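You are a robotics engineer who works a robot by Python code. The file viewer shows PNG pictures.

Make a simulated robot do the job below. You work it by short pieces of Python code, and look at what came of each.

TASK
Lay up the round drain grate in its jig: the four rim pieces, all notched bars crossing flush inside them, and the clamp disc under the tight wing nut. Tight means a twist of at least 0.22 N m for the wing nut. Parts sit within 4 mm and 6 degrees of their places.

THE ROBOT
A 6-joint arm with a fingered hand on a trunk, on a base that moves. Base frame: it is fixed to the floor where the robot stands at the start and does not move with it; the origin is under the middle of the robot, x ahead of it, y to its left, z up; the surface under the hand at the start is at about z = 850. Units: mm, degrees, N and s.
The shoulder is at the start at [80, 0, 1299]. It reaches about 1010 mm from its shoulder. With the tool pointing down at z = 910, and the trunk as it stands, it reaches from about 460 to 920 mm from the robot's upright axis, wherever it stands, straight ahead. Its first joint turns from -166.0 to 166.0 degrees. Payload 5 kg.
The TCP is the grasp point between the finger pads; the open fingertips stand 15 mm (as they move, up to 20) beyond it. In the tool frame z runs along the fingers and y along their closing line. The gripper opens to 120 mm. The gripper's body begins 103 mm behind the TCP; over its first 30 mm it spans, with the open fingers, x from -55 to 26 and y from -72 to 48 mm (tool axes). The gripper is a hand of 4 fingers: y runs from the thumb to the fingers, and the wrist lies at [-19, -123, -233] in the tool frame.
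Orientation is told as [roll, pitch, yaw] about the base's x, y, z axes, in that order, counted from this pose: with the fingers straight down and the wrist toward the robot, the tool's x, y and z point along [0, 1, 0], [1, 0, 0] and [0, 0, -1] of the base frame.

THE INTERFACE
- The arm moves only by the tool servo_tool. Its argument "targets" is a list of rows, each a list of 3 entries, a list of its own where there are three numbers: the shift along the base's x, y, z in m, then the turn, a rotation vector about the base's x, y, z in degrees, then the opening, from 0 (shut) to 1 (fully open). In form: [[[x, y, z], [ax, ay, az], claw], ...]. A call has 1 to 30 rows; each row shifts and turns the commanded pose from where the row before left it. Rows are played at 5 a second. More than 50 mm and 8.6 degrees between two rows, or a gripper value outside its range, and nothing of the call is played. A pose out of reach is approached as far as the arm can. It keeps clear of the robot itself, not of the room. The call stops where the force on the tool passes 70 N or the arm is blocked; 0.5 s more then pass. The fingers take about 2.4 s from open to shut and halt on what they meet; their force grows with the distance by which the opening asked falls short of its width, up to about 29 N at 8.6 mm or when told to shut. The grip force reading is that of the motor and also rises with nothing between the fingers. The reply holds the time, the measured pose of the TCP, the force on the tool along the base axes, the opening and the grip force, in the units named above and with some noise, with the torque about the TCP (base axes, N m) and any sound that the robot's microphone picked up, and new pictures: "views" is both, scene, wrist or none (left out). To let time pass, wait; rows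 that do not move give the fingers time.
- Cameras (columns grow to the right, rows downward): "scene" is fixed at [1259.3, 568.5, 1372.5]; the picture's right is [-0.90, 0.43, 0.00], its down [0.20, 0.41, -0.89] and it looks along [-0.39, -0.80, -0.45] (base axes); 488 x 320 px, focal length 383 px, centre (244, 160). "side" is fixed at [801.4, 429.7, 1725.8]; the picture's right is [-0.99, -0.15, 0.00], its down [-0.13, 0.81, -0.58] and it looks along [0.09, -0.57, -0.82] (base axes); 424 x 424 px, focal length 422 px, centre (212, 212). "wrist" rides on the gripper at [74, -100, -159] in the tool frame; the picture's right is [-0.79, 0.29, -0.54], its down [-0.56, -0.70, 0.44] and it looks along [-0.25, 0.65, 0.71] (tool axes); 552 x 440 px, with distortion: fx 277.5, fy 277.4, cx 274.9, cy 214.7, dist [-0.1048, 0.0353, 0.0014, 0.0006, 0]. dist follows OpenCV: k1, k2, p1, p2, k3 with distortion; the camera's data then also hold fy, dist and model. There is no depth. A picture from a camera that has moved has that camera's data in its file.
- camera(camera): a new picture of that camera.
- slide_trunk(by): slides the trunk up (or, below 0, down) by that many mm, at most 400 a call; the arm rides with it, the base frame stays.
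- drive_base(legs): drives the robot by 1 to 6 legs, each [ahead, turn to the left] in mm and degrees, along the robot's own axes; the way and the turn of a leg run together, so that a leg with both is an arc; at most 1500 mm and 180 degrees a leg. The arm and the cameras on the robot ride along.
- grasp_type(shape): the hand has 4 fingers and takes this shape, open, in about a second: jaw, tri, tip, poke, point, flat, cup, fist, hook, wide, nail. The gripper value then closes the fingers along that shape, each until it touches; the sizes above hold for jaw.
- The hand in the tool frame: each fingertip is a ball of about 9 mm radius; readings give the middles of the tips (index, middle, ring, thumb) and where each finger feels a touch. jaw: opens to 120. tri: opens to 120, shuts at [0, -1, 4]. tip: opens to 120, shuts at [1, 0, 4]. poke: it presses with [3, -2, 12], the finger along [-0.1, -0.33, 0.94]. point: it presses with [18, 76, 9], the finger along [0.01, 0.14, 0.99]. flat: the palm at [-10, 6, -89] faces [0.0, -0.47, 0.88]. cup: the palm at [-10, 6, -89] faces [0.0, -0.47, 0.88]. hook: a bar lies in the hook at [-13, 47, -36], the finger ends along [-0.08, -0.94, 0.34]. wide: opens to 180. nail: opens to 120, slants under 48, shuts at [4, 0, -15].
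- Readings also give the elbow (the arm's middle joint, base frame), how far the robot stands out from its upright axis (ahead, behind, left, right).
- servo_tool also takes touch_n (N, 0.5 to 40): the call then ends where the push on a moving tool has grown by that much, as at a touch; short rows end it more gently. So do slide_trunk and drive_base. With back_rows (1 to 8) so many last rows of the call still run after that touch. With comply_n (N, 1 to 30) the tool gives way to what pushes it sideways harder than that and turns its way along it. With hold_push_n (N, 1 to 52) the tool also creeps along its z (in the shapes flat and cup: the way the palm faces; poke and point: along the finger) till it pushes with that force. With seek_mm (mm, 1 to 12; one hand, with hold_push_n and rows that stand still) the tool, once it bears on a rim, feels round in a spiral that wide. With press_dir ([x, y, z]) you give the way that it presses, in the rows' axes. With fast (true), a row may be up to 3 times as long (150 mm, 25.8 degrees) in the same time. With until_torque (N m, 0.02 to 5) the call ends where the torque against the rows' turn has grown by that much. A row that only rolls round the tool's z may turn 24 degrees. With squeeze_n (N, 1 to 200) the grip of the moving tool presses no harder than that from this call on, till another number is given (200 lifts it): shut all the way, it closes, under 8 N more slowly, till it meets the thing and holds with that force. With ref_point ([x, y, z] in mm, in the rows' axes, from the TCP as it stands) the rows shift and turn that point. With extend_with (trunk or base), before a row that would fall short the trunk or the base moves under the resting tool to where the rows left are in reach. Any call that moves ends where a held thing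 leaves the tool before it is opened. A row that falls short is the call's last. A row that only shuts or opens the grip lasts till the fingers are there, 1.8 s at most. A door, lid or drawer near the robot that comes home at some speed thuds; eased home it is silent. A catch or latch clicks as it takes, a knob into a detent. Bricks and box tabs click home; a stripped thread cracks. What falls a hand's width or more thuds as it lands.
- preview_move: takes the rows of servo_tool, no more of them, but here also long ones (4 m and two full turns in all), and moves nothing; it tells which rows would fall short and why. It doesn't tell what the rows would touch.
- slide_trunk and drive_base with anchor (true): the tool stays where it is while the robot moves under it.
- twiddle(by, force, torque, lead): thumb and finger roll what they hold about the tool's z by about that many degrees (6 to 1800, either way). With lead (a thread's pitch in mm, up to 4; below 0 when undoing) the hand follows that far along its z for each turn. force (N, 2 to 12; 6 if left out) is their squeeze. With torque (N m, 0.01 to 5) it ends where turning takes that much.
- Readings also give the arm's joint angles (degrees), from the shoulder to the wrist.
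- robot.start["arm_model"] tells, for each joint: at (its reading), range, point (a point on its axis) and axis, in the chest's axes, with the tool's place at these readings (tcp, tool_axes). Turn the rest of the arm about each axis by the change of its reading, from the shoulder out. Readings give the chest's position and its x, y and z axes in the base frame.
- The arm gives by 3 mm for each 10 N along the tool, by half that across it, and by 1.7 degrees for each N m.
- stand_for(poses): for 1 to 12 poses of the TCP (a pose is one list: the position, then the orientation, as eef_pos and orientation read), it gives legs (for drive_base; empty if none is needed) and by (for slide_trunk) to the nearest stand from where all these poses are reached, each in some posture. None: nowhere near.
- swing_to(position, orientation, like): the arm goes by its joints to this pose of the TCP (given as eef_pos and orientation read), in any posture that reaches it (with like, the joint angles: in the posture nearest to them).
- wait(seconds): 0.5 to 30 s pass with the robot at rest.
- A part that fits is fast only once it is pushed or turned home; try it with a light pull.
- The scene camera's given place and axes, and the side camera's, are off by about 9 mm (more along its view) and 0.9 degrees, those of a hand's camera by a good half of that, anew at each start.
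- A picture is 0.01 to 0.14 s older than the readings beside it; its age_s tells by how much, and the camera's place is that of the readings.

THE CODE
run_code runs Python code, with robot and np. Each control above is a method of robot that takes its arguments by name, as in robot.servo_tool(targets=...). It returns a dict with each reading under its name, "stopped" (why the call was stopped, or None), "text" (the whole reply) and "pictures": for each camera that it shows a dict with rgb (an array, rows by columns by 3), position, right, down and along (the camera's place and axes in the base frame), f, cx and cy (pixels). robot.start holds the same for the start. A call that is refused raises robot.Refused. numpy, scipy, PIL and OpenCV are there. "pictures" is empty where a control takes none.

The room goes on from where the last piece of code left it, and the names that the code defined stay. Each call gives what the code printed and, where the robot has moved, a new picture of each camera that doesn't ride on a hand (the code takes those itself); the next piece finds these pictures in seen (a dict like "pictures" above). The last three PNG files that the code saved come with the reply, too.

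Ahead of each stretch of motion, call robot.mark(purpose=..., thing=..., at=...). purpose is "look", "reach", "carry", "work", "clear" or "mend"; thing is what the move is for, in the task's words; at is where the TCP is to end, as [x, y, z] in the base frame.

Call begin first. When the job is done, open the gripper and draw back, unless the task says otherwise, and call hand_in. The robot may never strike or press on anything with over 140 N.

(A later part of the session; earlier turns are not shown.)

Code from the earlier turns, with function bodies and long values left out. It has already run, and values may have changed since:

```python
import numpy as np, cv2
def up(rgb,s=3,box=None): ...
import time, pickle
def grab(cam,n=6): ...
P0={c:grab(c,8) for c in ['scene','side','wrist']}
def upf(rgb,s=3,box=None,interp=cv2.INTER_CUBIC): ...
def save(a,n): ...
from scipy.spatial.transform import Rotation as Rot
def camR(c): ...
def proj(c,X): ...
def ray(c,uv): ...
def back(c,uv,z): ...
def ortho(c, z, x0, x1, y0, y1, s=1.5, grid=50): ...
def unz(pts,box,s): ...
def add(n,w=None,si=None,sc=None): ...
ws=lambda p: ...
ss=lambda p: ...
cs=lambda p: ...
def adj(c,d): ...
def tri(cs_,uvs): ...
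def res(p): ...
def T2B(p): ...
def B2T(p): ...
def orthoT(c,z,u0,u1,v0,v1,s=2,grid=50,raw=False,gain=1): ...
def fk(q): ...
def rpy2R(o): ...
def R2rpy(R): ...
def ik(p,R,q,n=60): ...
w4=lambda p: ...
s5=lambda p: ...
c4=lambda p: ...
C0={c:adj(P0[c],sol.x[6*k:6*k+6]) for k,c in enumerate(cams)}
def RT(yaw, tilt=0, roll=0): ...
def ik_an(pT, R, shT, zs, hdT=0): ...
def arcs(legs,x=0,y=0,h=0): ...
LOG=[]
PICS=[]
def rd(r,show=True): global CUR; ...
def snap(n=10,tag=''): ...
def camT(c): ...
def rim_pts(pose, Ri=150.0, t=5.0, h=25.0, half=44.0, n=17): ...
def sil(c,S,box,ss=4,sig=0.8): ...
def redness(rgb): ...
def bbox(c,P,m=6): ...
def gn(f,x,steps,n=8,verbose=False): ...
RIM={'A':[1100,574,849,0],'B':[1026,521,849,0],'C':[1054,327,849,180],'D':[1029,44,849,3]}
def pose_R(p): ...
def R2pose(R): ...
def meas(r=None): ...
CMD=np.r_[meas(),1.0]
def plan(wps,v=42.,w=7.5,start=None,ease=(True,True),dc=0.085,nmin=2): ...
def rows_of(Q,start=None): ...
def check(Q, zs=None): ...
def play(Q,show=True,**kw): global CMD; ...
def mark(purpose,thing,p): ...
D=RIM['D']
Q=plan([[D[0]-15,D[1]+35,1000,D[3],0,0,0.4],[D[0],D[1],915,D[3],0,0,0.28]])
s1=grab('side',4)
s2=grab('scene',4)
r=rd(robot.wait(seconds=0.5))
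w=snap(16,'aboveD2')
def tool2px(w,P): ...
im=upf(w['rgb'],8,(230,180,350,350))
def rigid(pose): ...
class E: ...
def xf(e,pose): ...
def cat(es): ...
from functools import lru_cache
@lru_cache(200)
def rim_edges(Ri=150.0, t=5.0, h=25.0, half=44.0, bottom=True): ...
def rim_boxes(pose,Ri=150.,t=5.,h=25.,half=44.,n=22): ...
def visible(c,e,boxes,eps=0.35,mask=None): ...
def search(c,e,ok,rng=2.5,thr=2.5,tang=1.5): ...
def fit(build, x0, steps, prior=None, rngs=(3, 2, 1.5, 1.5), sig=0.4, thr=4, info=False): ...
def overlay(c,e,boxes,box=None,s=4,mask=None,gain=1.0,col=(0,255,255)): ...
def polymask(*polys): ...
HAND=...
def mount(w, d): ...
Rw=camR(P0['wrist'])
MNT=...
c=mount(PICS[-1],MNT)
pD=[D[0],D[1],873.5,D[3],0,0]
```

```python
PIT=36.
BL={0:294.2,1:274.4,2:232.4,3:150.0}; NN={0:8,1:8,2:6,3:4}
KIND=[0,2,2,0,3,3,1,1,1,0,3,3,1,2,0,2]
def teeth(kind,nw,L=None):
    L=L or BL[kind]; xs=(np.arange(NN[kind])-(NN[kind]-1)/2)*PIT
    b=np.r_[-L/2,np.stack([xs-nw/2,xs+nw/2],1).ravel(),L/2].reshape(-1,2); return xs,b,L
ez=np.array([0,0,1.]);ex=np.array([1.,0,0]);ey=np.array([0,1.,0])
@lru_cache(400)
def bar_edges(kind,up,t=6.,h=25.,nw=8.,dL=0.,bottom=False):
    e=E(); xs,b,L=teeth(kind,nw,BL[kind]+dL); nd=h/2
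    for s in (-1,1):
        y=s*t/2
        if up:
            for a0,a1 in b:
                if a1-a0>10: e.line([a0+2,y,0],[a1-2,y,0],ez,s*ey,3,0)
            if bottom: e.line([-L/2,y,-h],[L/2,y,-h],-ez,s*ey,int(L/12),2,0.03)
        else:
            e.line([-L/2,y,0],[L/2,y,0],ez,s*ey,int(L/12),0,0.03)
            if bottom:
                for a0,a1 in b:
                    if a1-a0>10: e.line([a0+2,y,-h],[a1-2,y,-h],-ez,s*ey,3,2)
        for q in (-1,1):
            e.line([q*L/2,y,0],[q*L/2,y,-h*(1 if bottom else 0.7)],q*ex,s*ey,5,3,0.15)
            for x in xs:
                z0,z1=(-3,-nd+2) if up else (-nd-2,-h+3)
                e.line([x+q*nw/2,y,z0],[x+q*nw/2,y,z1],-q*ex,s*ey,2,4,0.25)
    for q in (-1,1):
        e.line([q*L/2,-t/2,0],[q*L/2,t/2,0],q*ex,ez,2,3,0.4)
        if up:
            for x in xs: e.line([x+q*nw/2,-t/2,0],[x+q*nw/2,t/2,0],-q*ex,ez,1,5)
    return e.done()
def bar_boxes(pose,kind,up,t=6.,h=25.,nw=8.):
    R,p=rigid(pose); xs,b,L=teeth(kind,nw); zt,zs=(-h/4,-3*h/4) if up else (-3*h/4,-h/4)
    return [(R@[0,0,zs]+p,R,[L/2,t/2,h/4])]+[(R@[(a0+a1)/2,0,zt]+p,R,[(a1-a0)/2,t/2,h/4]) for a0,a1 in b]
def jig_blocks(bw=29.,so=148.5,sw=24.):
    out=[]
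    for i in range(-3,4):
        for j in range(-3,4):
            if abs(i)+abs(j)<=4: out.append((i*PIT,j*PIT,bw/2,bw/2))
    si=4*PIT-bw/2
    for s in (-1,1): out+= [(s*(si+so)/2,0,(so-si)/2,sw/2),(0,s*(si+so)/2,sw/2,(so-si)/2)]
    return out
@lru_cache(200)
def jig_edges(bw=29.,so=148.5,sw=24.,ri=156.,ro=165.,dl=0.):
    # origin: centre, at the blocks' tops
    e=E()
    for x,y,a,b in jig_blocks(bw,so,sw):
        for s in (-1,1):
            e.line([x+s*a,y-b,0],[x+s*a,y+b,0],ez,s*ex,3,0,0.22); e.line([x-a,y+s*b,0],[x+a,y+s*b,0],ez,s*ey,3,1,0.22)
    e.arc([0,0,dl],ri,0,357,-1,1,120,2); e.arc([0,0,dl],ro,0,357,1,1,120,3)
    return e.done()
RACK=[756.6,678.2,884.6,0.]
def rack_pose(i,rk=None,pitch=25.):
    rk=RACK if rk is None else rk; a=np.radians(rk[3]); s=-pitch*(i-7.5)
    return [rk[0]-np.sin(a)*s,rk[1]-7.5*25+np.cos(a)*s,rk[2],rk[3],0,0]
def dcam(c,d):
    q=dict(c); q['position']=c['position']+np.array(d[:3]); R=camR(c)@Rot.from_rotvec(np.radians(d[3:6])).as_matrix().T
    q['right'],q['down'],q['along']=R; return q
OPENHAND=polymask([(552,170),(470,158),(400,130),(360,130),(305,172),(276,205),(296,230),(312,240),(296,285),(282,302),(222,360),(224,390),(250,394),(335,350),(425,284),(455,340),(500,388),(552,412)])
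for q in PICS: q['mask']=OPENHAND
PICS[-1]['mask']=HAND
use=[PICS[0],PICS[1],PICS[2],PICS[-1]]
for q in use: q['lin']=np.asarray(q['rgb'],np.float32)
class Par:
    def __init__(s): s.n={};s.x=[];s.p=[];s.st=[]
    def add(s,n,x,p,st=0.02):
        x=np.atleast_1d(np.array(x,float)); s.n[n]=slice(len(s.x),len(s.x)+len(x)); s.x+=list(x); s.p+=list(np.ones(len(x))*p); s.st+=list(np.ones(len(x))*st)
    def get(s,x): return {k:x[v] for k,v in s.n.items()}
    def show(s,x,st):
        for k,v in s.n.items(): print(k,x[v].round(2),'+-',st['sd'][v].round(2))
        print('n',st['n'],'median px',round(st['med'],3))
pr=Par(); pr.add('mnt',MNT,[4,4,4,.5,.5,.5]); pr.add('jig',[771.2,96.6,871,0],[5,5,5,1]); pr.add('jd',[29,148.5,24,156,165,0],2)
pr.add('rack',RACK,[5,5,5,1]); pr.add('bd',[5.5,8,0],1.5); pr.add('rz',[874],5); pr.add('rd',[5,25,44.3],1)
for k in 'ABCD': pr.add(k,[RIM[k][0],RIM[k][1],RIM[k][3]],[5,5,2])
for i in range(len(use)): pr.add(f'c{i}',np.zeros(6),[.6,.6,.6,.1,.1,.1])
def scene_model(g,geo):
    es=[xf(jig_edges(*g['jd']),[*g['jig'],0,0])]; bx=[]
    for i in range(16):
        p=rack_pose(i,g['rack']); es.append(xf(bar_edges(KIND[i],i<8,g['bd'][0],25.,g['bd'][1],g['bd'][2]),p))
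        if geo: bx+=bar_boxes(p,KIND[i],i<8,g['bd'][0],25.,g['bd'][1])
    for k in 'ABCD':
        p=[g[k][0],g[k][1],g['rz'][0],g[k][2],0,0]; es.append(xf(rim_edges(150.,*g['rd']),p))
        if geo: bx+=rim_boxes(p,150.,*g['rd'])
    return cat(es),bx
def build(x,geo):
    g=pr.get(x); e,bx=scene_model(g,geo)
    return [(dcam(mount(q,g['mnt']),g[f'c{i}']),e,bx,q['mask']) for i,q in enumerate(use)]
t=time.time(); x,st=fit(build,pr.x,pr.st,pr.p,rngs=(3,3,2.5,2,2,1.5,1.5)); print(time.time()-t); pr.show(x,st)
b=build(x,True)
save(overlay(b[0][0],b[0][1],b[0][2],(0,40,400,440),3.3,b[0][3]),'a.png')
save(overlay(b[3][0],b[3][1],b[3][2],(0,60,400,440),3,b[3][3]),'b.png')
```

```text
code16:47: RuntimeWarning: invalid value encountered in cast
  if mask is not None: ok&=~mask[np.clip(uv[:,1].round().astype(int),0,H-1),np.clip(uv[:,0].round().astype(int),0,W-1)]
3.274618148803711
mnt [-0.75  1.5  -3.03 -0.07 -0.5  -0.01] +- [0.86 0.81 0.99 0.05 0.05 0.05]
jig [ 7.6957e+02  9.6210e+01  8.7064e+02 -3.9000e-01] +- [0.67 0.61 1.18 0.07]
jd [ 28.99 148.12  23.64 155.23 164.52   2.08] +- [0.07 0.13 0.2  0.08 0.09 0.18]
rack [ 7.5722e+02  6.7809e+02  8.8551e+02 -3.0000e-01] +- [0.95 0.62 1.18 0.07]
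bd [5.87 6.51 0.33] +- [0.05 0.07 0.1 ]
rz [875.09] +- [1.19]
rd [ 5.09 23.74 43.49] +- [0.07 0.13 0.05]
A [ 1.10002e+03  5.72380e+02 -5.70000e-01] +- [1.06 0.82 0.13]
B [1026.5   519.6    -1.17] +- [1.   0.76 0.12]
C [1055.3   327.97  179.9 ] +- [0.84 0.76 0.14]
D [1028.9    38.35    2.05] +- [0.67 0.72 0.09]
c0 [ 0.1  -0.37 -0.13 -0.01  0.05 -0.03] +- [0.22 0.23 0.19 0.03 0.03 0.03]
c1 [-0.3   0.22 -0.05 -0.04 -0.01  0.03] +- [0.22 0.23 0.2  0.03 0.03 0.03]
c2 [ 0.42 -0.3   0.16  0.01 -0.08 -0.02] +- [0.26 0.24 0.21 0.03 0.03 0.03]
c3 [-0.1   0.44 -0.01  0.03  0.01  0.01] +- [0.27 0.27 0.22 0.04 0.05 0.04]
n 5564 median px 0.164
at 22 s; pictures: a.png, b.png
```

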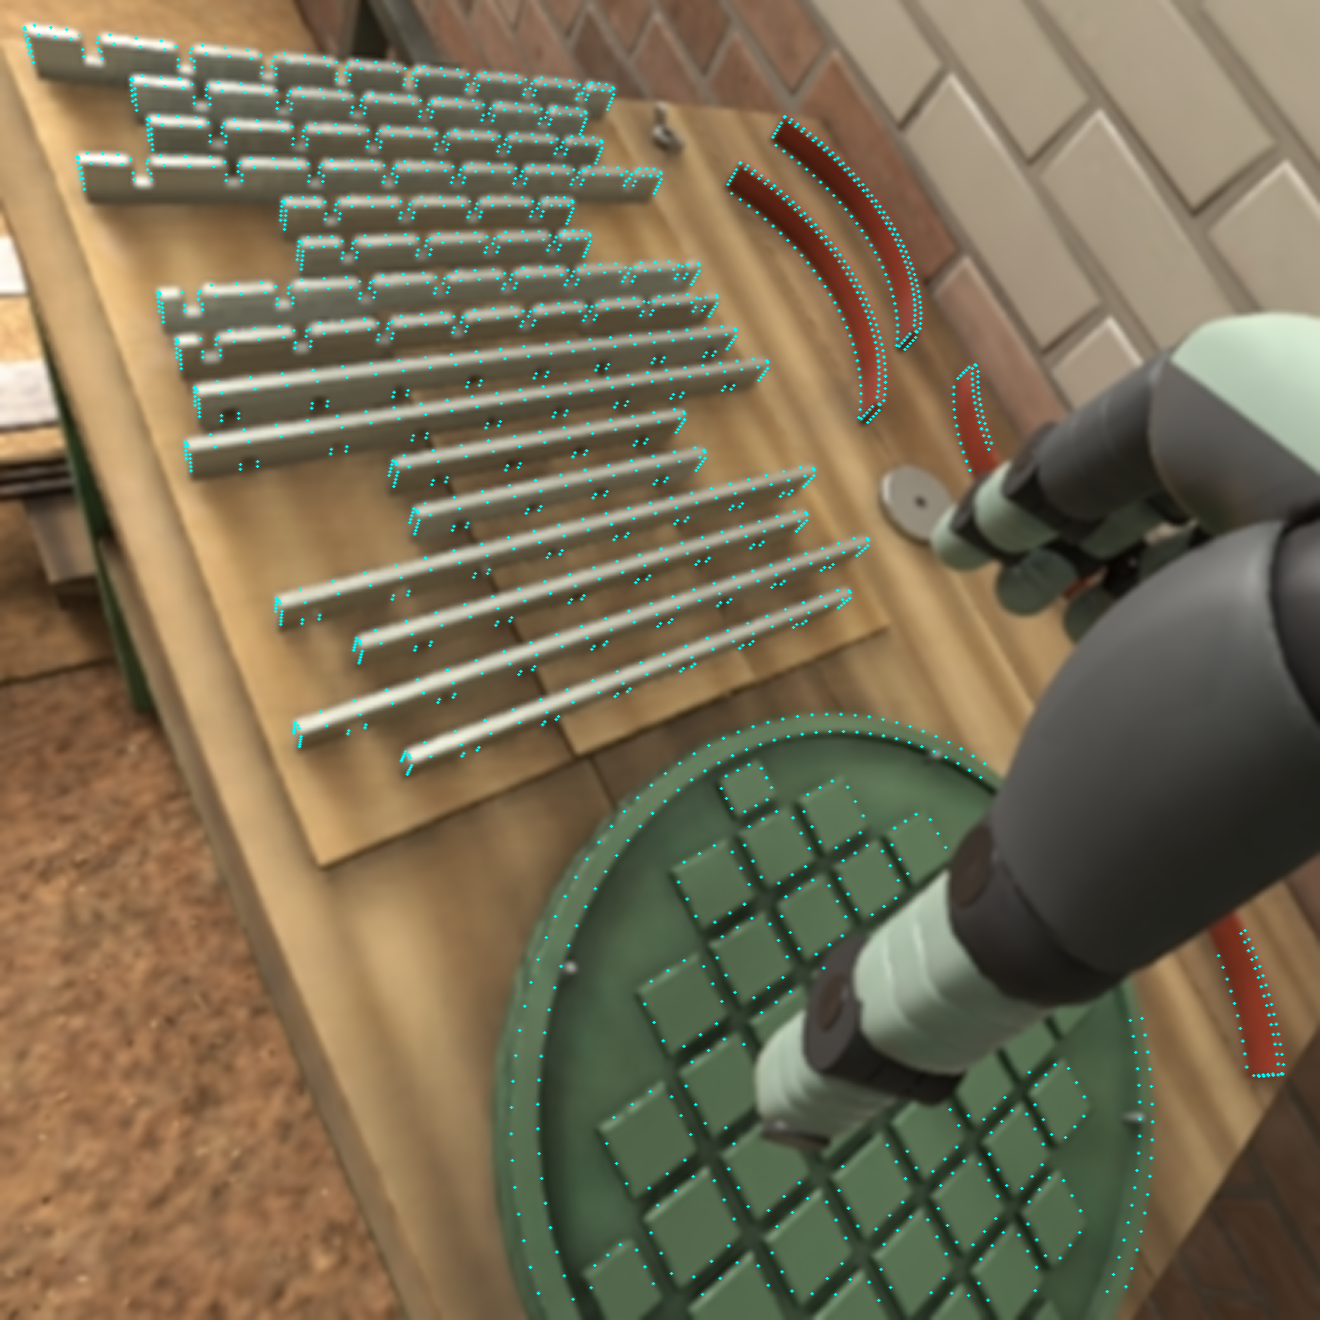

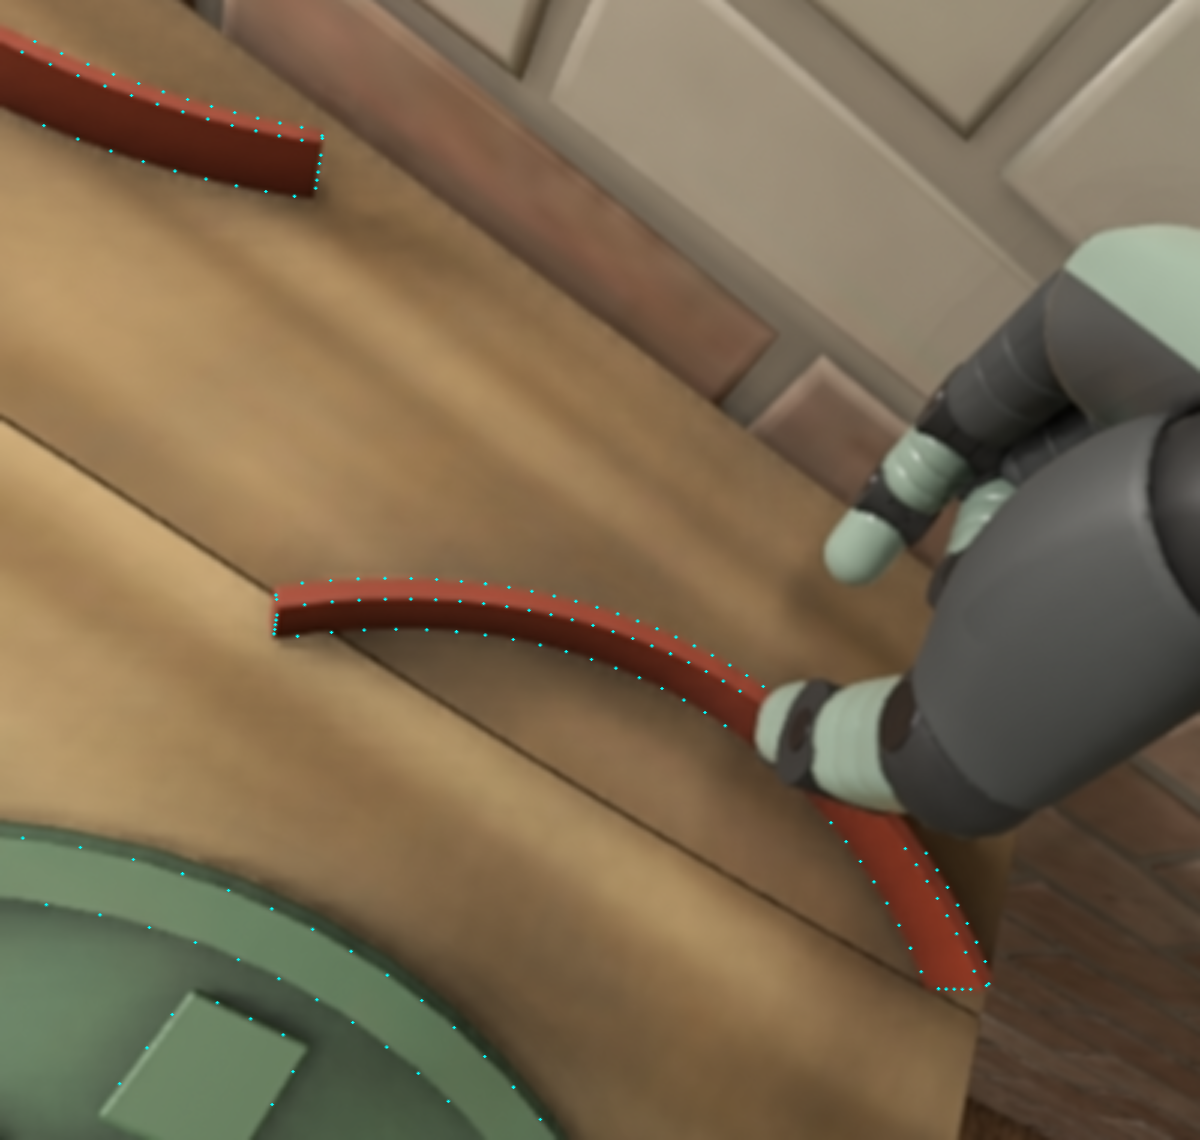

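```python
G=pr.get(x); MNT=G['mnt'].copy(); JIG=G['jig'].copy(); JD=tuple(G['jd']); RACK=list(G['rack']); RD=(5.,24.,43.5)
RIM={k:[G[k][0],G[k][1],G['rz'][0],G[k][2],0,0] for k in 'ABCD'}
MC=np.array([74,-100.3,-158.8])
Rct=Rot.from_matrix(np.array([camR(q)@rpy2R(q['rpy']) for q in PICS])).mean().as_matrix()  # rows: camera axes in the tool frame
def true_pose(w):
    R=camR(w).T@Rct; return np.r_[B2T(np.asarray(w['position'])-R@MC),R2pose(R)]
for q in PICS: print(q['tag'],true_pose(q).round(2),(B2T(q['eef'])-true_pose(q)[:3]).round(1))
def here():
    return true_pose(robot.camera(camera='wrist')['pictures']['wrist'])
OFF=true_pose(PICS[-1])-CMD[:6]; print('off',OFF.round(2))
def aim(p,claw): return np.r_[np.array(p[:6],float)-OFF,claw]
D=RIM['D']
g=aim([D[0],D[1],873.5,D[3],0,0],0.28)
mark('reach','rim piece',g)
r=play(plan([np.r_[g[:2],890,g[3:]],g],v=14)); print(here().round(2))
w=snap(6,'atD'); save(upf(w['rgb'],5,(150,180,380,380)),'a.png')
```

```text
start [ 6.82100e+02  2.12870e+02  1.09916e+03  3.41800e+01  8.00000e-02
 -1.00000e-02] [-0.3 -0.9 -0.6]
up [6.82440e+02 2.11930e+02 1.21905e+03 3.41200e+01 2.00000e-02 7.00000e-02] [0.8 0.5 0.6]
driven [ 9.21630e+02  2.60360e+02  1.21933e+03  1.80900e+01 -1.00000e-02
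 -4.00000e-02] [ 1.1 -0.1 -0.1]
tip [ 9.21630e+02  2.60360e+02  1.21933e+03  1.80900e+01 -1.00000e-02
 -4.00000e-02] [ 1.  -0.1 -0. ]
aboveD [1.03164e+03 3.47500e+01 9.16040e+02 2.31000e+00 4.00000e-02 1.80000e-01] [0.1 0.7 1.3]
aboveD2 [1.03166e+03 3.49500e+01 9.16050e+02 2.31000e+00 8.00000e-02 1.40000e-01] [0.1 0.6 1.1]
off [-1.15 -0.19  1.05 -0.13  0.08  0.14]
t 23.4 pose [1030.49, 38.7, 873.4, 1.95, -0.1, -0.2] err [0.43, 0.17, 0.95, -0.23, -0.02, -0.06] F [1.2, 0.3, 0.7] M [-0.0, 0.02, 0.01] gap 33.1 ff 0.1 tips [0.3, 26.1, 5.4] [0.0, -26.6, 2.3] []
[ 1.0294e+03  3.9520e+01  8.7287e+02  2.0400e+00 -1.1000e-01 -2.0000e-01]
at 23 s; pictures: scene, side, a.png
```

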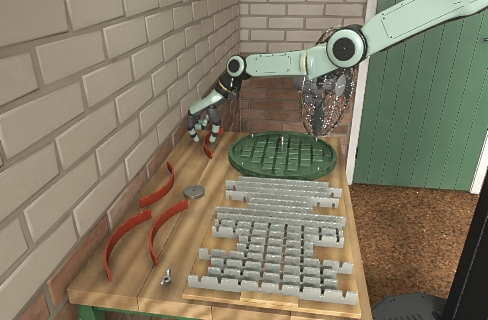

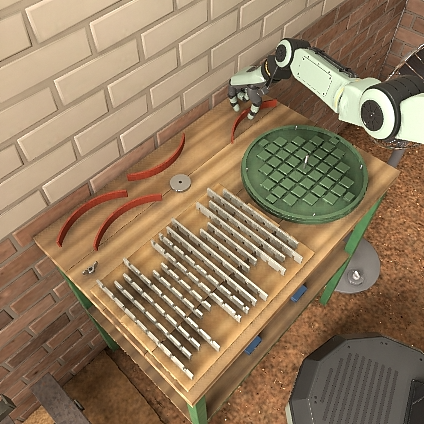

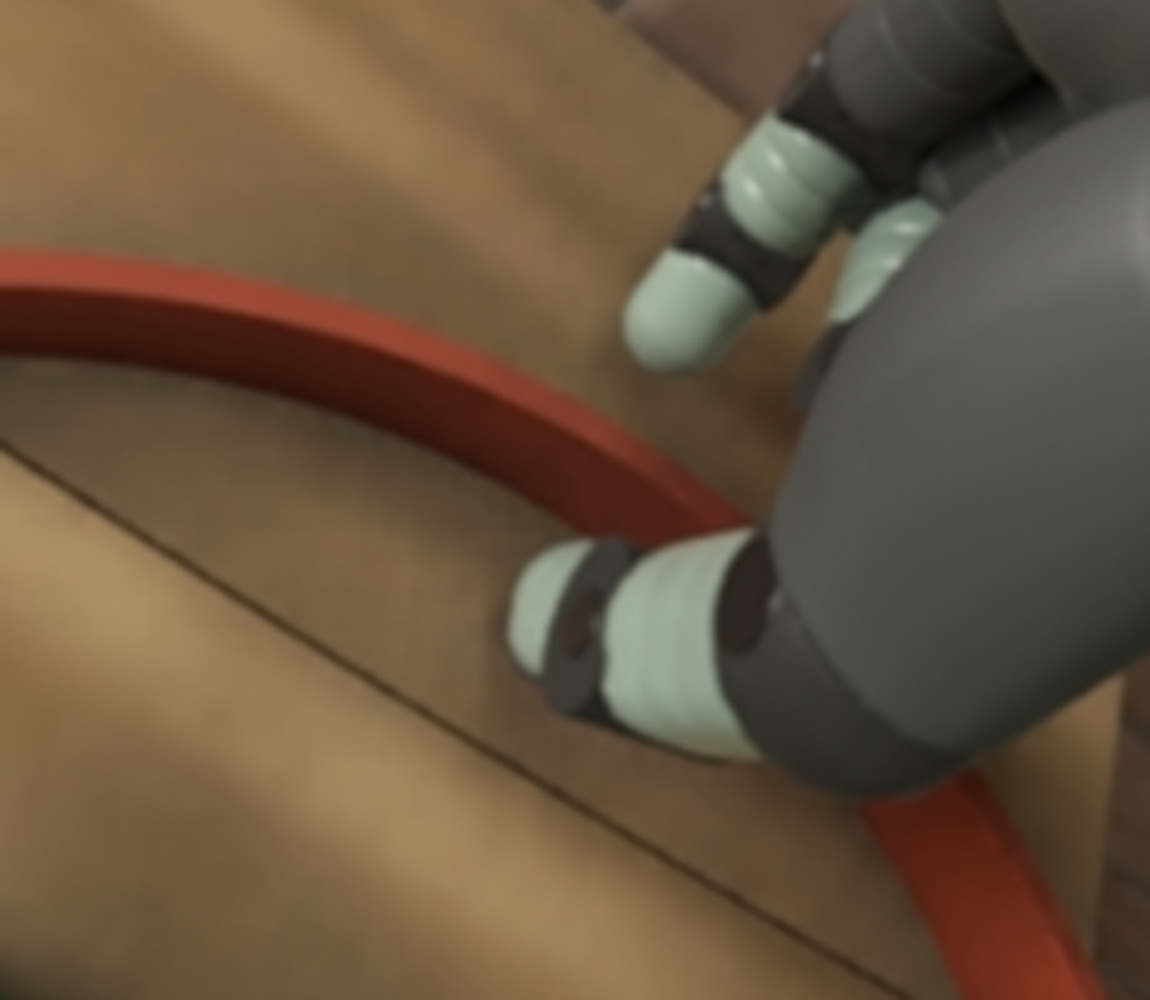

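```python
np.set_printoptions(suppress=True,linewidth=200)
def claw(vals,**kw):
    return play([np.r_[CMD[:6],c] for c in vals],**kw)
r=claw([0.0,0.0]); print(r['text'])
w=snap(8,'gripD'); print(true_pose(w).round(2))
def fit_rim(w,p0,prior=(3,3,3,4,8,4),mask=None,bottom=True,extra=(),rngs=(5,4,3,2,1.5,1.5)):
    c=mount(w,MNT); mask=HAND2 if mask is None else mask
    def b(x,geo): return [(c,xf(rim_edges(150.,*RD,bottom),x),(rim_boxes(x,150.,*RD)+list(extra)) if geo else None,mask)]
    x,st=fit(b,p0,0.02,prior,rngs=rngs,thr=5); return x,st,c
HAND2=polymask([(552,170),(470,158),(400,130),(360,130),(305,185),(262,245),(252,280),(256,310),(290,330),(320,343),(350,336),(425,284),(455,340),(500,388),(552,412)])
x,st,c=fit_rim(w,RIM['D']); print(x.round(2),st['sd'].round(2),st['n'],st['med'])
save(overlay(c,xf(rim_edges(150.,*RD),x),rim_boxes(x),(50,170,410,430),3.5,HAND2),'a.png')
```

```text
t 26.1 pose [1030.52, 38.48, 872.9, 1.95, -0.1, -0.2] err [0.46, -0.06, 0.45, -0.23, -0.02, -0.06] F [0.2, 0.0, -0.2] M [0.01, -0.04, 0.05] gap 0.0 ff 13.3 tips [5.6, 4.4, 5.3] [-1.0, -12.3, 3.4] ['mean force: [-0.09, -0.09, 0.03]', 'touch: [[2.9, -1.7, 4.9], -, -, [1.8, -6.0, 2.9]]']
clock: 26.1
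eef_pos: [874.4, -546.7, 872.9]
orientation: [-0.2, 0.1, -32.2]
contact_force: [0.2, -0.1, -0.2]
mean force: [-0.09, -0.09, 0.03]
moment: [-0.01, -0.04, 0.05]
finger_gap: 0.0
finger_force: 13.3
shape: tip
fingertips: [[5.6, 4.4, 5.3], [-11.4, -4.4, -69.1], [-33.2, -6.7, -77.2], [-1.0, -12.3, 3.4]]
touch: [[2.9, -1.7, 4.9], -, -, [1.8, -6.0, 2.9]]
joint angles: [40.2, 51.9, 0.0, 29.1, 19.0, -48.2, -32.7]
elbow: [576.6, -222.6, 1200.3]
joints allow a turn about the tool's z of: [60.0, 0.0]
trunk travel left (down, up): [-698.0, 142.0]
robot x, y, heading: [308.5, 85.2, -16.1]
stands out: [772.0, 296.0, 338.0, 515.0]
chest position: [309.8, 85.7, 1418.8]
chest axes: [[0.9607, -0.2775, -0.0002], [0.2775, 0.9607, 0.0003], [0.0001, -0.0004, 1.0]]
stops so far: 1
[1028.84   37.91  873.18    1.97   -0.12   -0.07]
[1026.34   36.24  875.19    1.88   -3.66   -3.47] [0.74 1.25 1.2  0.37 0.94 1.26] 6 0.15143662563579144
at 26 s; pictures: scene, side, a.png
```

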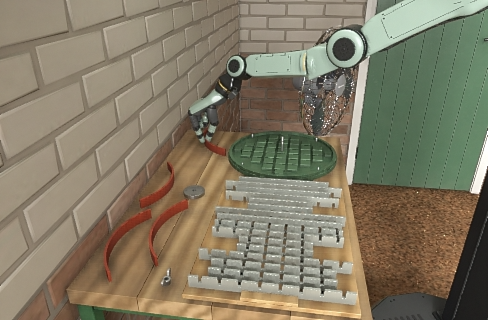

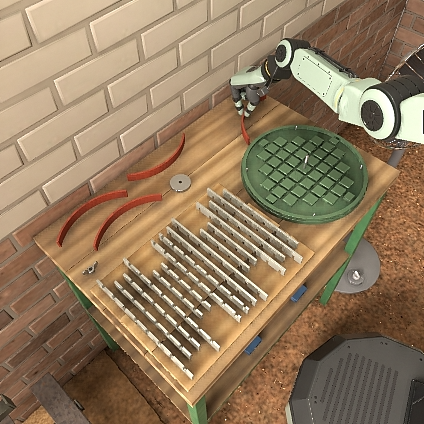

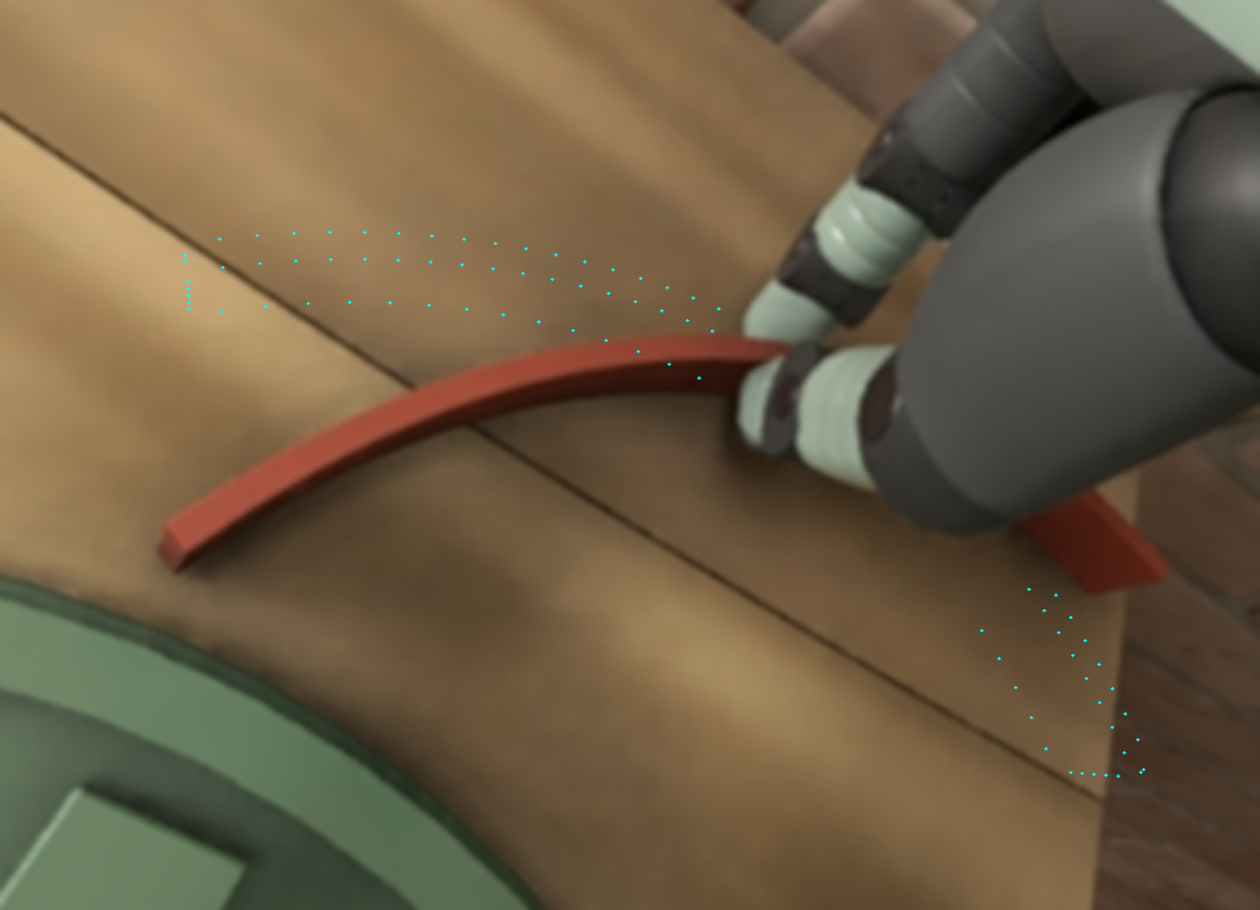

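```python
def show_tips(r): print([l for l in r['text'].split('\n') if l.startswith(('fingertips','touch','finger_','mean'))])
def rimfit_search(w,p0,yaws,**kw):
    best=None
    for dy in yaws:
        p=np.array(p0,float); p[3]+=dy
        try: x,st,c=fit_rim(w,p,**kw)
        except Exception as ex_: continue
        sc=(np.abs(st['res'])<0.5).sum()
        if best is None or sc>best[0]: best=(sc,x,st,c)
    return best[1:]
x,st,c=rimfit_search(w,[1025,38,875,0,0,0],range(18,34,3)); print(x.round(2),st['n'],st['med'])
mark('mend','rim piece',CMD)
r=claw([0,0,0,0],squeeze_n=6); show_tips(r)
w=snap(6,'gripD2')
x,st,c=rimfit_search(w,[1026,38,875,0,0,0],range(0,34,3)); print(x.round(2),st['n'],st['med'])
save(overlay(c,xf(rim_edges(150.,*RD),x),rim_boxes(x),(50,170,410,430),3,HAND2),'a.png')
```

```text
[1025.68   38.86  878.27   25.96    0.81    0.73] 59 0.15720967947308584
t 27.8 pose [1030.69, 38.59, 873.6, 1.95, -0.1, -0.2] err [0.63, 0.06, 1.15, -0.23, -0.02, -0.06] F [0.2, -0.8, -0.5] M [-0.02, -0.0, 0.03] gap 0.0 ff 2.4 tips [2.5, 5.2, 4.7] [-0.4, -13.5, 4.5] ['mean force: [-0.36, -0.4, 0.15]', 'touch: [[1.3, -0.8, 5.5], -, -, [3.2, -6.8, 3.7]]']
['mean force: [-0.36, -0.4, 0.15]', 'finger_gap: 0.0', 'finger_force: 2.4', 'fingertips: [[2.5, 5.2, 4.7], [-12.8, -3.9, -62.5], [-32.7, -7.6, -71.2], [-0.4, -13.5, 4.5]]', 'touch: [[1.3, -0.8, 5.5], -, -, [3.2, -6.8, 3.7]]']
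[1027.86   39.77  874.66   21.87   -0.06    0.16] 75 0.13026586401602303
at 28 s; pictures: scene, side, a.png
```

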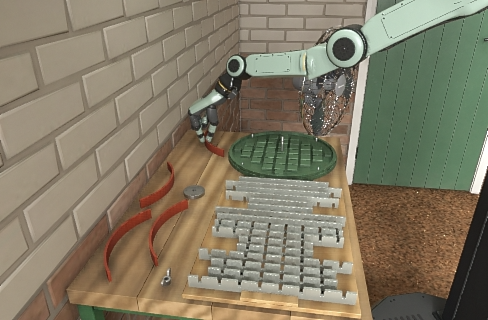

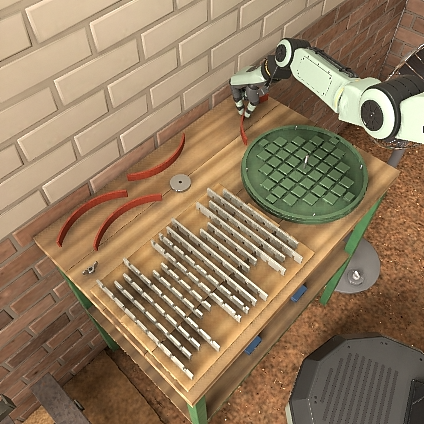

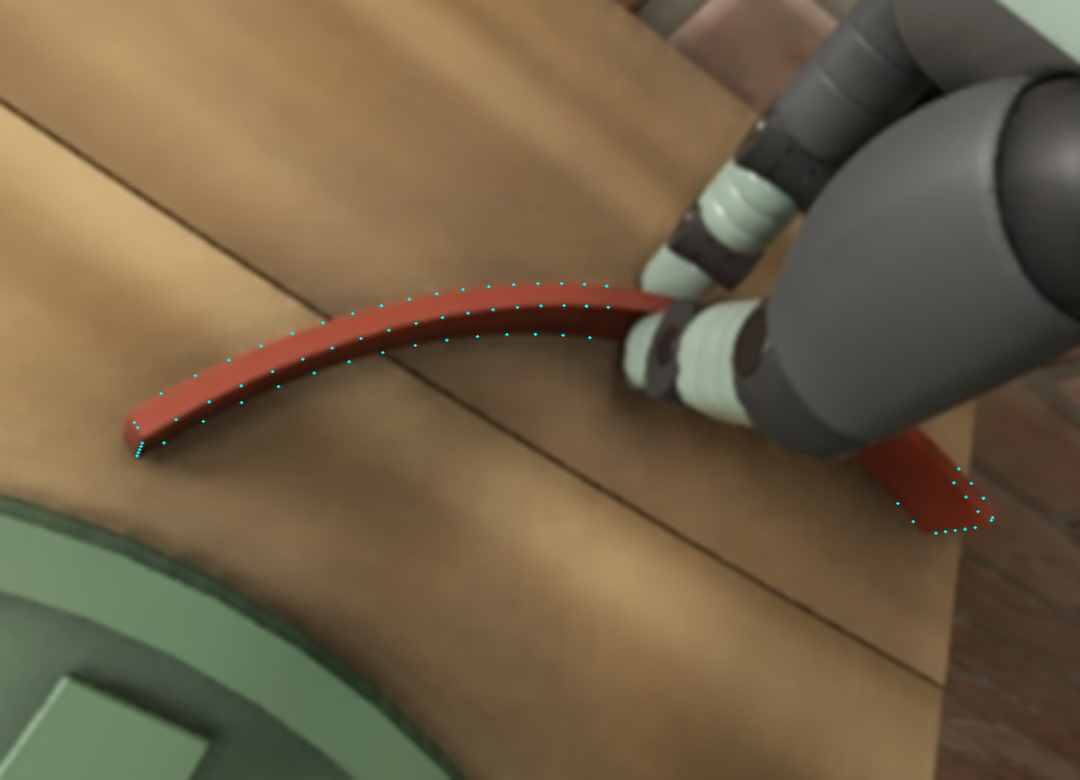

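```python
RIM['D']=[x[0],x[1],875,x[3],0,0]
mark('mend','rim piece',CMD)
r=claw([0.2],squeeze_n=200,show=False)
r=play(plan([np.r_[CMD[0]-1,CMD[1],890,CMD[3:6],0.24],np.r_[CMD[0]-8,CMD[1],912,8,CMD[4:6],0.35]],v=16))
r=rd(robot.grasp_type(shape='tri')); show_tips(r); CMD[6]=1.0
w=snap(6,'tri'); save(upf(w['rgb'],2),'a.png')
x,st,c=rimfit_search(w,RIM['D'],[-3,0,3],mask=OPENHAND,prior=(3,3,1,4,.5,.5)); print(x.round(2),st['n'],st['med']); RIM['D']=[x[0],x[1],875,x[3],0,0]
```

```text
t 31.3 pose [1020.44, 39.98, 914.2, 7.95, -0.3, -0.2] err [-1.62, 1.44, 2.2, -0.05, -0.22, -0.06] F [0.1, 0.2, -1.3] M [0.02, -0.01, 0.04] gap 39.1 ff 0.1 tips [-0.5, 29.2, 4.7] [0.4, -30.9, 4.3] []
t 32.2 T [1020.7   40.2  914.7] rpy [-0.2, 0.3, -26.2] F [0.6, 0.0, 0.8] M [0.04, 0.02, -0.02] gap 111.0 ff 0.1 stop None
['finger_gap: 111.0', 'finger_force: 0.1', 'fingertips: [[10.2, 63.3, 5.3], [-11.7, 63.5, 4.6], [-33.3, -8.4, -66.0], [0.0, -69.2, 2.9]]']
[1027.68   38.97  874.9    21.78   -0.12    0.04] 93 0.0727578067598618
at 33 s; pictures: scene, side, a.png
```

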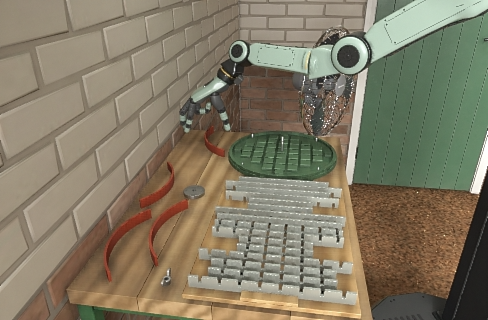

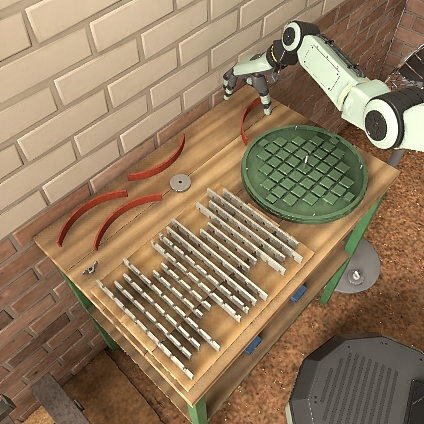

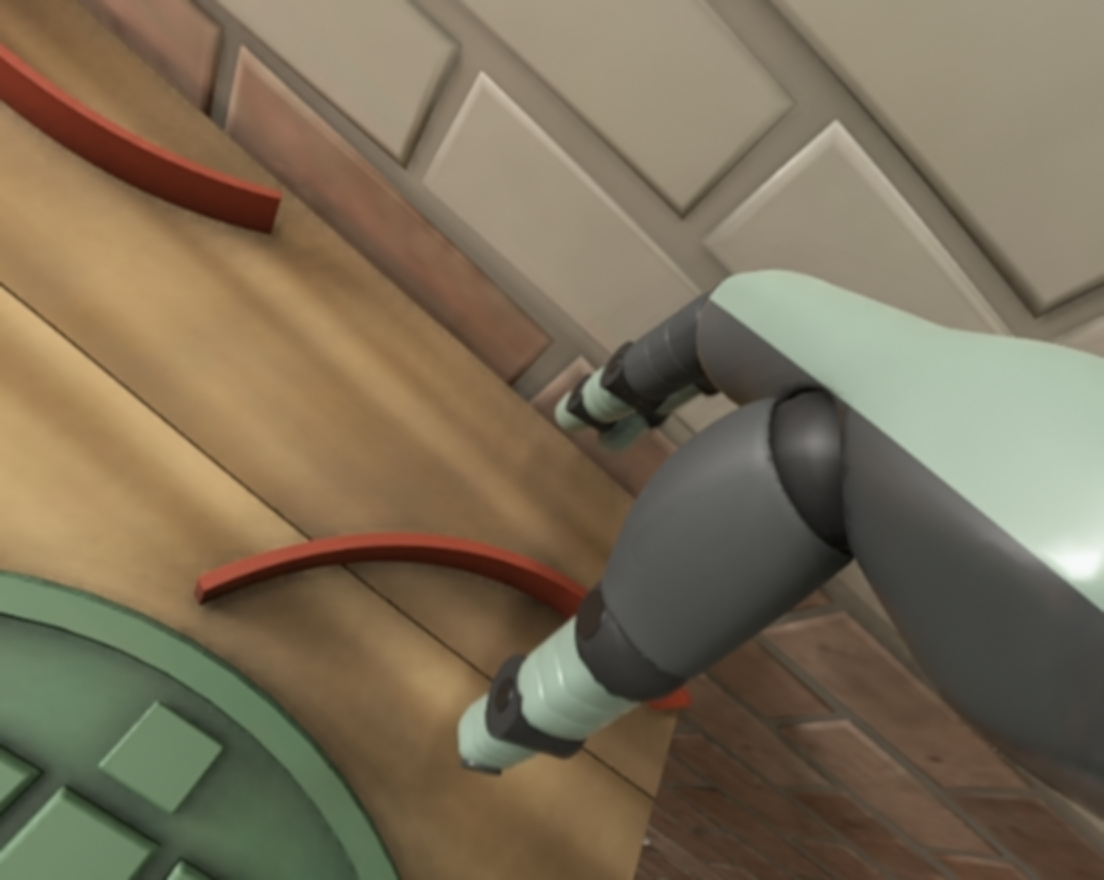

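```python
D=RIM['D']; OFF=true_pose(w)-CMD[:6]; print(OFF.round(2))
OFF=np.array([-1.0,0.8,0.6,-0.1,0,0])
g=aim([D[0],D[1],873.5,D[3],0,0],0.25)
Q=plan([np.r_[g[0]-1,g[1],893,g[3]-1,0,0,0.36],g],v=14); print(check(Q))
print(robot.preview_move(targets=rows_of(Q))['text'])
```

```text
[-0.91  0.55  1.31 -0.18 -0.06 -0.06]
n 12 q4min 8 q6min -59 elbow 1186 err 18.2 q5 22..34 q7 -64..-38
would fall short: row 8, 9, 10, 11 (row 8: the arm is stretched; short by 3.0 mm and 1.0 degrees; the last pose is in reach with the trunk moved by -50.0 mm; with extend_with the robot looks for a place from which the rows are in reach)
fingertips at the last pose, as now bent (base frame): [[937.0, -548.0, 867.0], [938.0, -571.0, 869.0], [858.0, -576.0, 940.0], [805.0, -531.0, 872.0]]
at 35 s; pictures: scene, side
```

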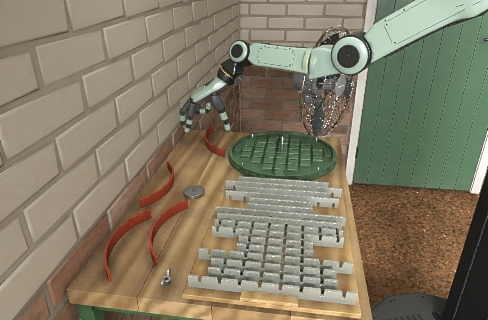

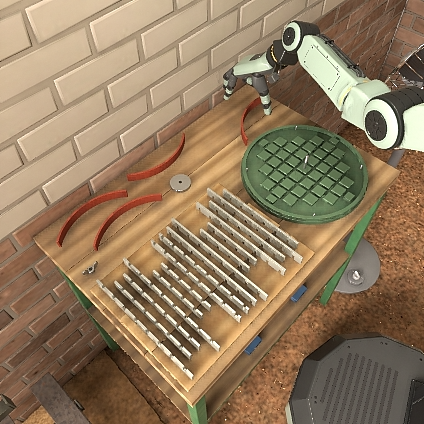

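```python
SH=B2T(np.array(CUR['chest position'])+80*np.array(CUR['chest axes'][0]))[:2]; print(SH)
def tab(kk,sh,zss):
    for k,(p,R) in kk.items():
        print('%-8s'%k,' '.join('%d:%3d/%4d/%4d%s'%((zs,)+(lambda q,e,el:(q[3],q[5],el,'X' if e>1 else ' '))(*ik_an(p,R,sh,zs))) for zs in zss))
kk={'D22':([1028,39,873],RT(22)),'far':([922,96,888],RT(0)),'A15':([1100,572,873],RT(0,15)),'A20':([1100,572,873],RT(0,20)),'A25':([1100,572,873],RT(0,25)),'A25r':([1100,572,873],RT(0,25,8)),'B':([1026,520,873],RT(0)),'C':([1055,328,873],RT(0)),
 'near':([617,96,888],RT(0)),'nearup':([617,96,930],RT(0)),'left':([770,249,888],RT(90)),'leftup':([770,249,930],RT(90)),'right':([770,-56,888],RT(-90,25)),
 'b0':([757,678,884],RT(90)),'b7':([757,503,884],RT(90)),'b15':([757,303,884],RT(90)),'b15up':([757,303,935],RT(90)),'jL':([770,222,888],RT(90)),'jLup':([770,222,935],RT(90)),'jR':([770,-30,888],RT(90)),'jRup':([770,-30,935],RT(90)),'jR-':([770,-30,888],RT(-90)),'jN':([644,96,888],RT(0)),'jF':([896,96,888],RT(0)),'nut':([950,670,865],RT(0))}
tab(kk,SH,(1300,1360,1420,1480,1540))
```

```text
[284.12782374 269.73062658]
D22      1300: 40/ -71/1106  1360: 24/ -59/1184  1420: 22/ -53/1220X 1480: 16/ -46/1274X 1540: 12/ -36/1316X
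far      1300: 91/ -87/ 970  1360: 86/ -79/1017  1420: 79/ -70/1070  1480: 70/ -60/1128  1540: 58/ -50/1192 
A15      1300: 35/ -44/1099  1360: 17/ -32/1185X 1420: 18/ -27/1213X 1480: 17/ -20/1254X 1540: 15/ -14/1296X
A20      1300: 41/ -42/1074  1360: 19/ -29/1168  1420: 15/ -22/1212X 1480: 14/ -15/1251X 1540: 13/ -13/1293X
A25      1300: 44/ -38/1055  1360: 26/ -28/1138  1420: 12/ -19/1210X 1480:  7/  15/1262X 1540: 15/  13/1282X
A25r     1300: 49/ -35/1040  1360: 34/ -24/1114  1420: 13/  12/1204X 1480:  8/  10/1256X 1540: 15/  -9/1281X
B        1300: 59/ -71/1049  1360: 51/ -62/1103  1420: 38/ -51/1171  1480: 17/ -36/1262X 1540: 12/ -27/1310X
C        1300: 63/ -71/1038  1360: 55/ -62/1090  1420: 44/ -51/1154  1480: 19/ -33/1254  1540: 12/ -24/1308X
near     1300:139/-107/ 892  1360:133/ -96/ 951  1420:125/ -86/1013  1480:117/ -76/1074  1540:107/ -67/1135 
nearup   1300:143/-115/ 897  1360:137/-104/ 951  1420:131/ -93/1011  1480:123/ -83/1073  1540:114/ -73/1134 
left     1300: 97/-126/ 958  1360: 91/-120/1005  1420: 85/-113/1057  1480: 76/-105/1114  1540: 65/ -97/1176 
leftup   1300: 99/-130/ 970  1360: 95/-124/1013  1420: 89/-118/1062  1480: 82/-110/1116  1540: 73/-103/1174 
right    1300: 99/ -91/ 924  1360: 92/ -86/ 978  1420: 84/ -81/1035  1480: 73/ -76/1096  1540: 59/ -71/1163 
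b0       1300: 86/ -97/ 980  1360: 81/ -90/1028  1420: 73/ -83/1081  1480: 64/ -74/1140  1540: 50/ -64/1208 
b7       1300:101/-111/ 947  1360: 95/-104/ 995  1420: 89/ -97/1047  1480: 80/ -89/1104  1540: 69/ -80/1166 
b15      1300:101/-124/ 945  1360: 96/-117/ 993  1420: 89/-110/1046  1480: 81/-103/1103  1540: 70/ -95/1164 
b15up    1300:105/-129/ 960  1360:101/-123/1003  1420: 95/-116/1052  1480: 88/-109/1105  1540: 79/-102/1163 
jL       1300: 95/-127/ 962  1360: 90/-121/1009  1420: 83/-114/1061  1480: 74/-106/1118  1540: 62/ -98/1181 
jLup     1300: 98/-131/ 976  1360: 94/-126/1018  1420: 88/-119/1067  1480: 81/-112/1120  1540: 72/-104/1178 
jR       1300: 61/-128/1050  1360: 54/-120/1102  1420: 43/-111/1164  1480: 16/ -95/1270  1540: 10/ -87/1324X
jRup     1300: 65/-132/1063  1360: 60/-126/1108  1420: 52/-119/1161  1480: 39/-109/1228  1540:  7/ -90/1352X
jR-      1300:102/-108/ 946  1360: 97/-101/ 993  1420: 90/ -93/1046  1480: 82/ -85/1102  1540: 71/ -77/1163 
jN       1300:136/-106/ 894  1360:130/ -95/ 951  1420:123/ -85/1011  1480:114/ -75/1072  1540:105/ -66/1132 
jF       1300: 96/ -89/ 958  1360: 91/ -81/1005  1420: 84/ -72/1057  1480: 76/ -63/1114  1540: 65/ -53/1177 
nut      1300: 57/ -73/1051  1360: 48/ -65/1107  1420: 33/ -53/1180  1480: 16/ -40/1263X 1540: 12/ -32/1307X
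at 35 s; pictures: none, as the robot has not moved
```

```python
def trunk(to,anchor=True):
    global CMD
    r=rd(robot.slide_trunk(by=float(round(to-CUR['chest position'][2],1)),anchor=anchor),False)
    print('trunk',r['chest position'],meas().round(1),r['stopped'])
    if not anchor: CMD[2]+=to-LOG[-2]['chest position'][2]
    return r
mark('reach','rim piece',g)
trunk(1340)
h=here(); OFF=h-CMD[:6]; print('off',OFF.round(2))
g=aim([D[0],D[1],873.5,D[3],0,0],0.25)
Q=plan([np.r_[g[0]-1,g[1],893,g[3]-1,0,0,0.36],g],v=14); print(check(Q))
r=play(Q); print((here()-[D[0],D[1],873.5,D[3],0,0]).round(2)); show_tips(r)
r=claw([0,0],squeeze_n=12); show_tips(r)
w=snap(6,'gripD3'); print(true_pose(w).round(2))
HAND3=polymask([(552,170),(470,158),(400,130),(360,130),(305,175),(245,235),(240,262),(252,280),(256,310),(290,330),(320,343),(350,336),(425,284),(455,340),(500,388),(552,412)])
x,st,c=rimfit_search(w,RIM['D'],[-6,-3,0,3,6],mask=HAND3); print(x.round(2),st['n'],st['med'])
save(overlay(c,xf(rim_edges(150.,*RD),x),rim_boxes(x),(50,170,410,430),3,HAND3),'a.png')
```

```text
trunk [309.6, 85.5, 1342.3] [1020.6   39.4  914.     8.    -0.3   -0.2] None
off [-0.91  0.33  1.5  -0.19 -0.07 -0.05]
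n 12 q4min 30 q6min -71 elbow 1108 err 0.0 q5 20..29 q7 -54..-33
t 39.9 pose [1026.69, 38.78, 875.4, 21.85, -0.2, -0.2] err [-1.89, 0.15, 3.4, -0.11, -0.27, -0.25] F [-0.4, -0.7, 1.2] M [-0.04, -0.0, 0.02] gap 31.1 ff 0.0 tips [11.3, 23.7, 4.2] [0.7, -25.9, 2.6] []
[ 1.32  0.05  0.25  0.12 -0.03 -0.15]
['finger_gap: 31.1', 'finger_force: 0.0', 'fingertips: [[11.3, 23.7, 4.2], [-12.9, 24.0, 4.6], [-33.3, -8.4, -66.0], [0.7, -25.9, 2.6]]']
t 42.6 pose [1026.92, 38.45, 875.4, 21.85, -0.2, -0.2] err [-1.67, -0.18, 3.4, -0.11, -0.27, -0.25] F [0.0, -1.1, -0.2] M [-0.01, -0.02, -0.01] gap 2.2 ff 12.3 tips [11.3, 7.7, 3.4] [-0.7, -11.2, 2.5] ['mean force: [-0.17, 0.19, -0.04]', 'touch: [[9.8, 1.9, 5.2], [-9.8, 1.2, 4.3], -, [0.2, -3.0, 3.0]]']
['mean force: [-0.17, 0.19, -0.04]', 'finger_gap: 2.2', 'finger_force: 12.3', 'fingertips: [[11.3, 7.7, 3.4], [-11.1, 6.7, 2.4], [-32.3, -6.2, -77.9], [-0.7, -11.2, 2.5]]', 'touch: [[9.8, 1.9, 5.2], [-9.8, 1.2, 4.3], -, [0.2, -3.0, 3.0]]']
[1029.18   38.72  873.76   21.91   -0.01   -0.14]
[1030.24   39.83  876.04   22.51   -1.12    0.15] 73 0.10724174904449332
at 43 s; pictures: scene, side, a.png
```

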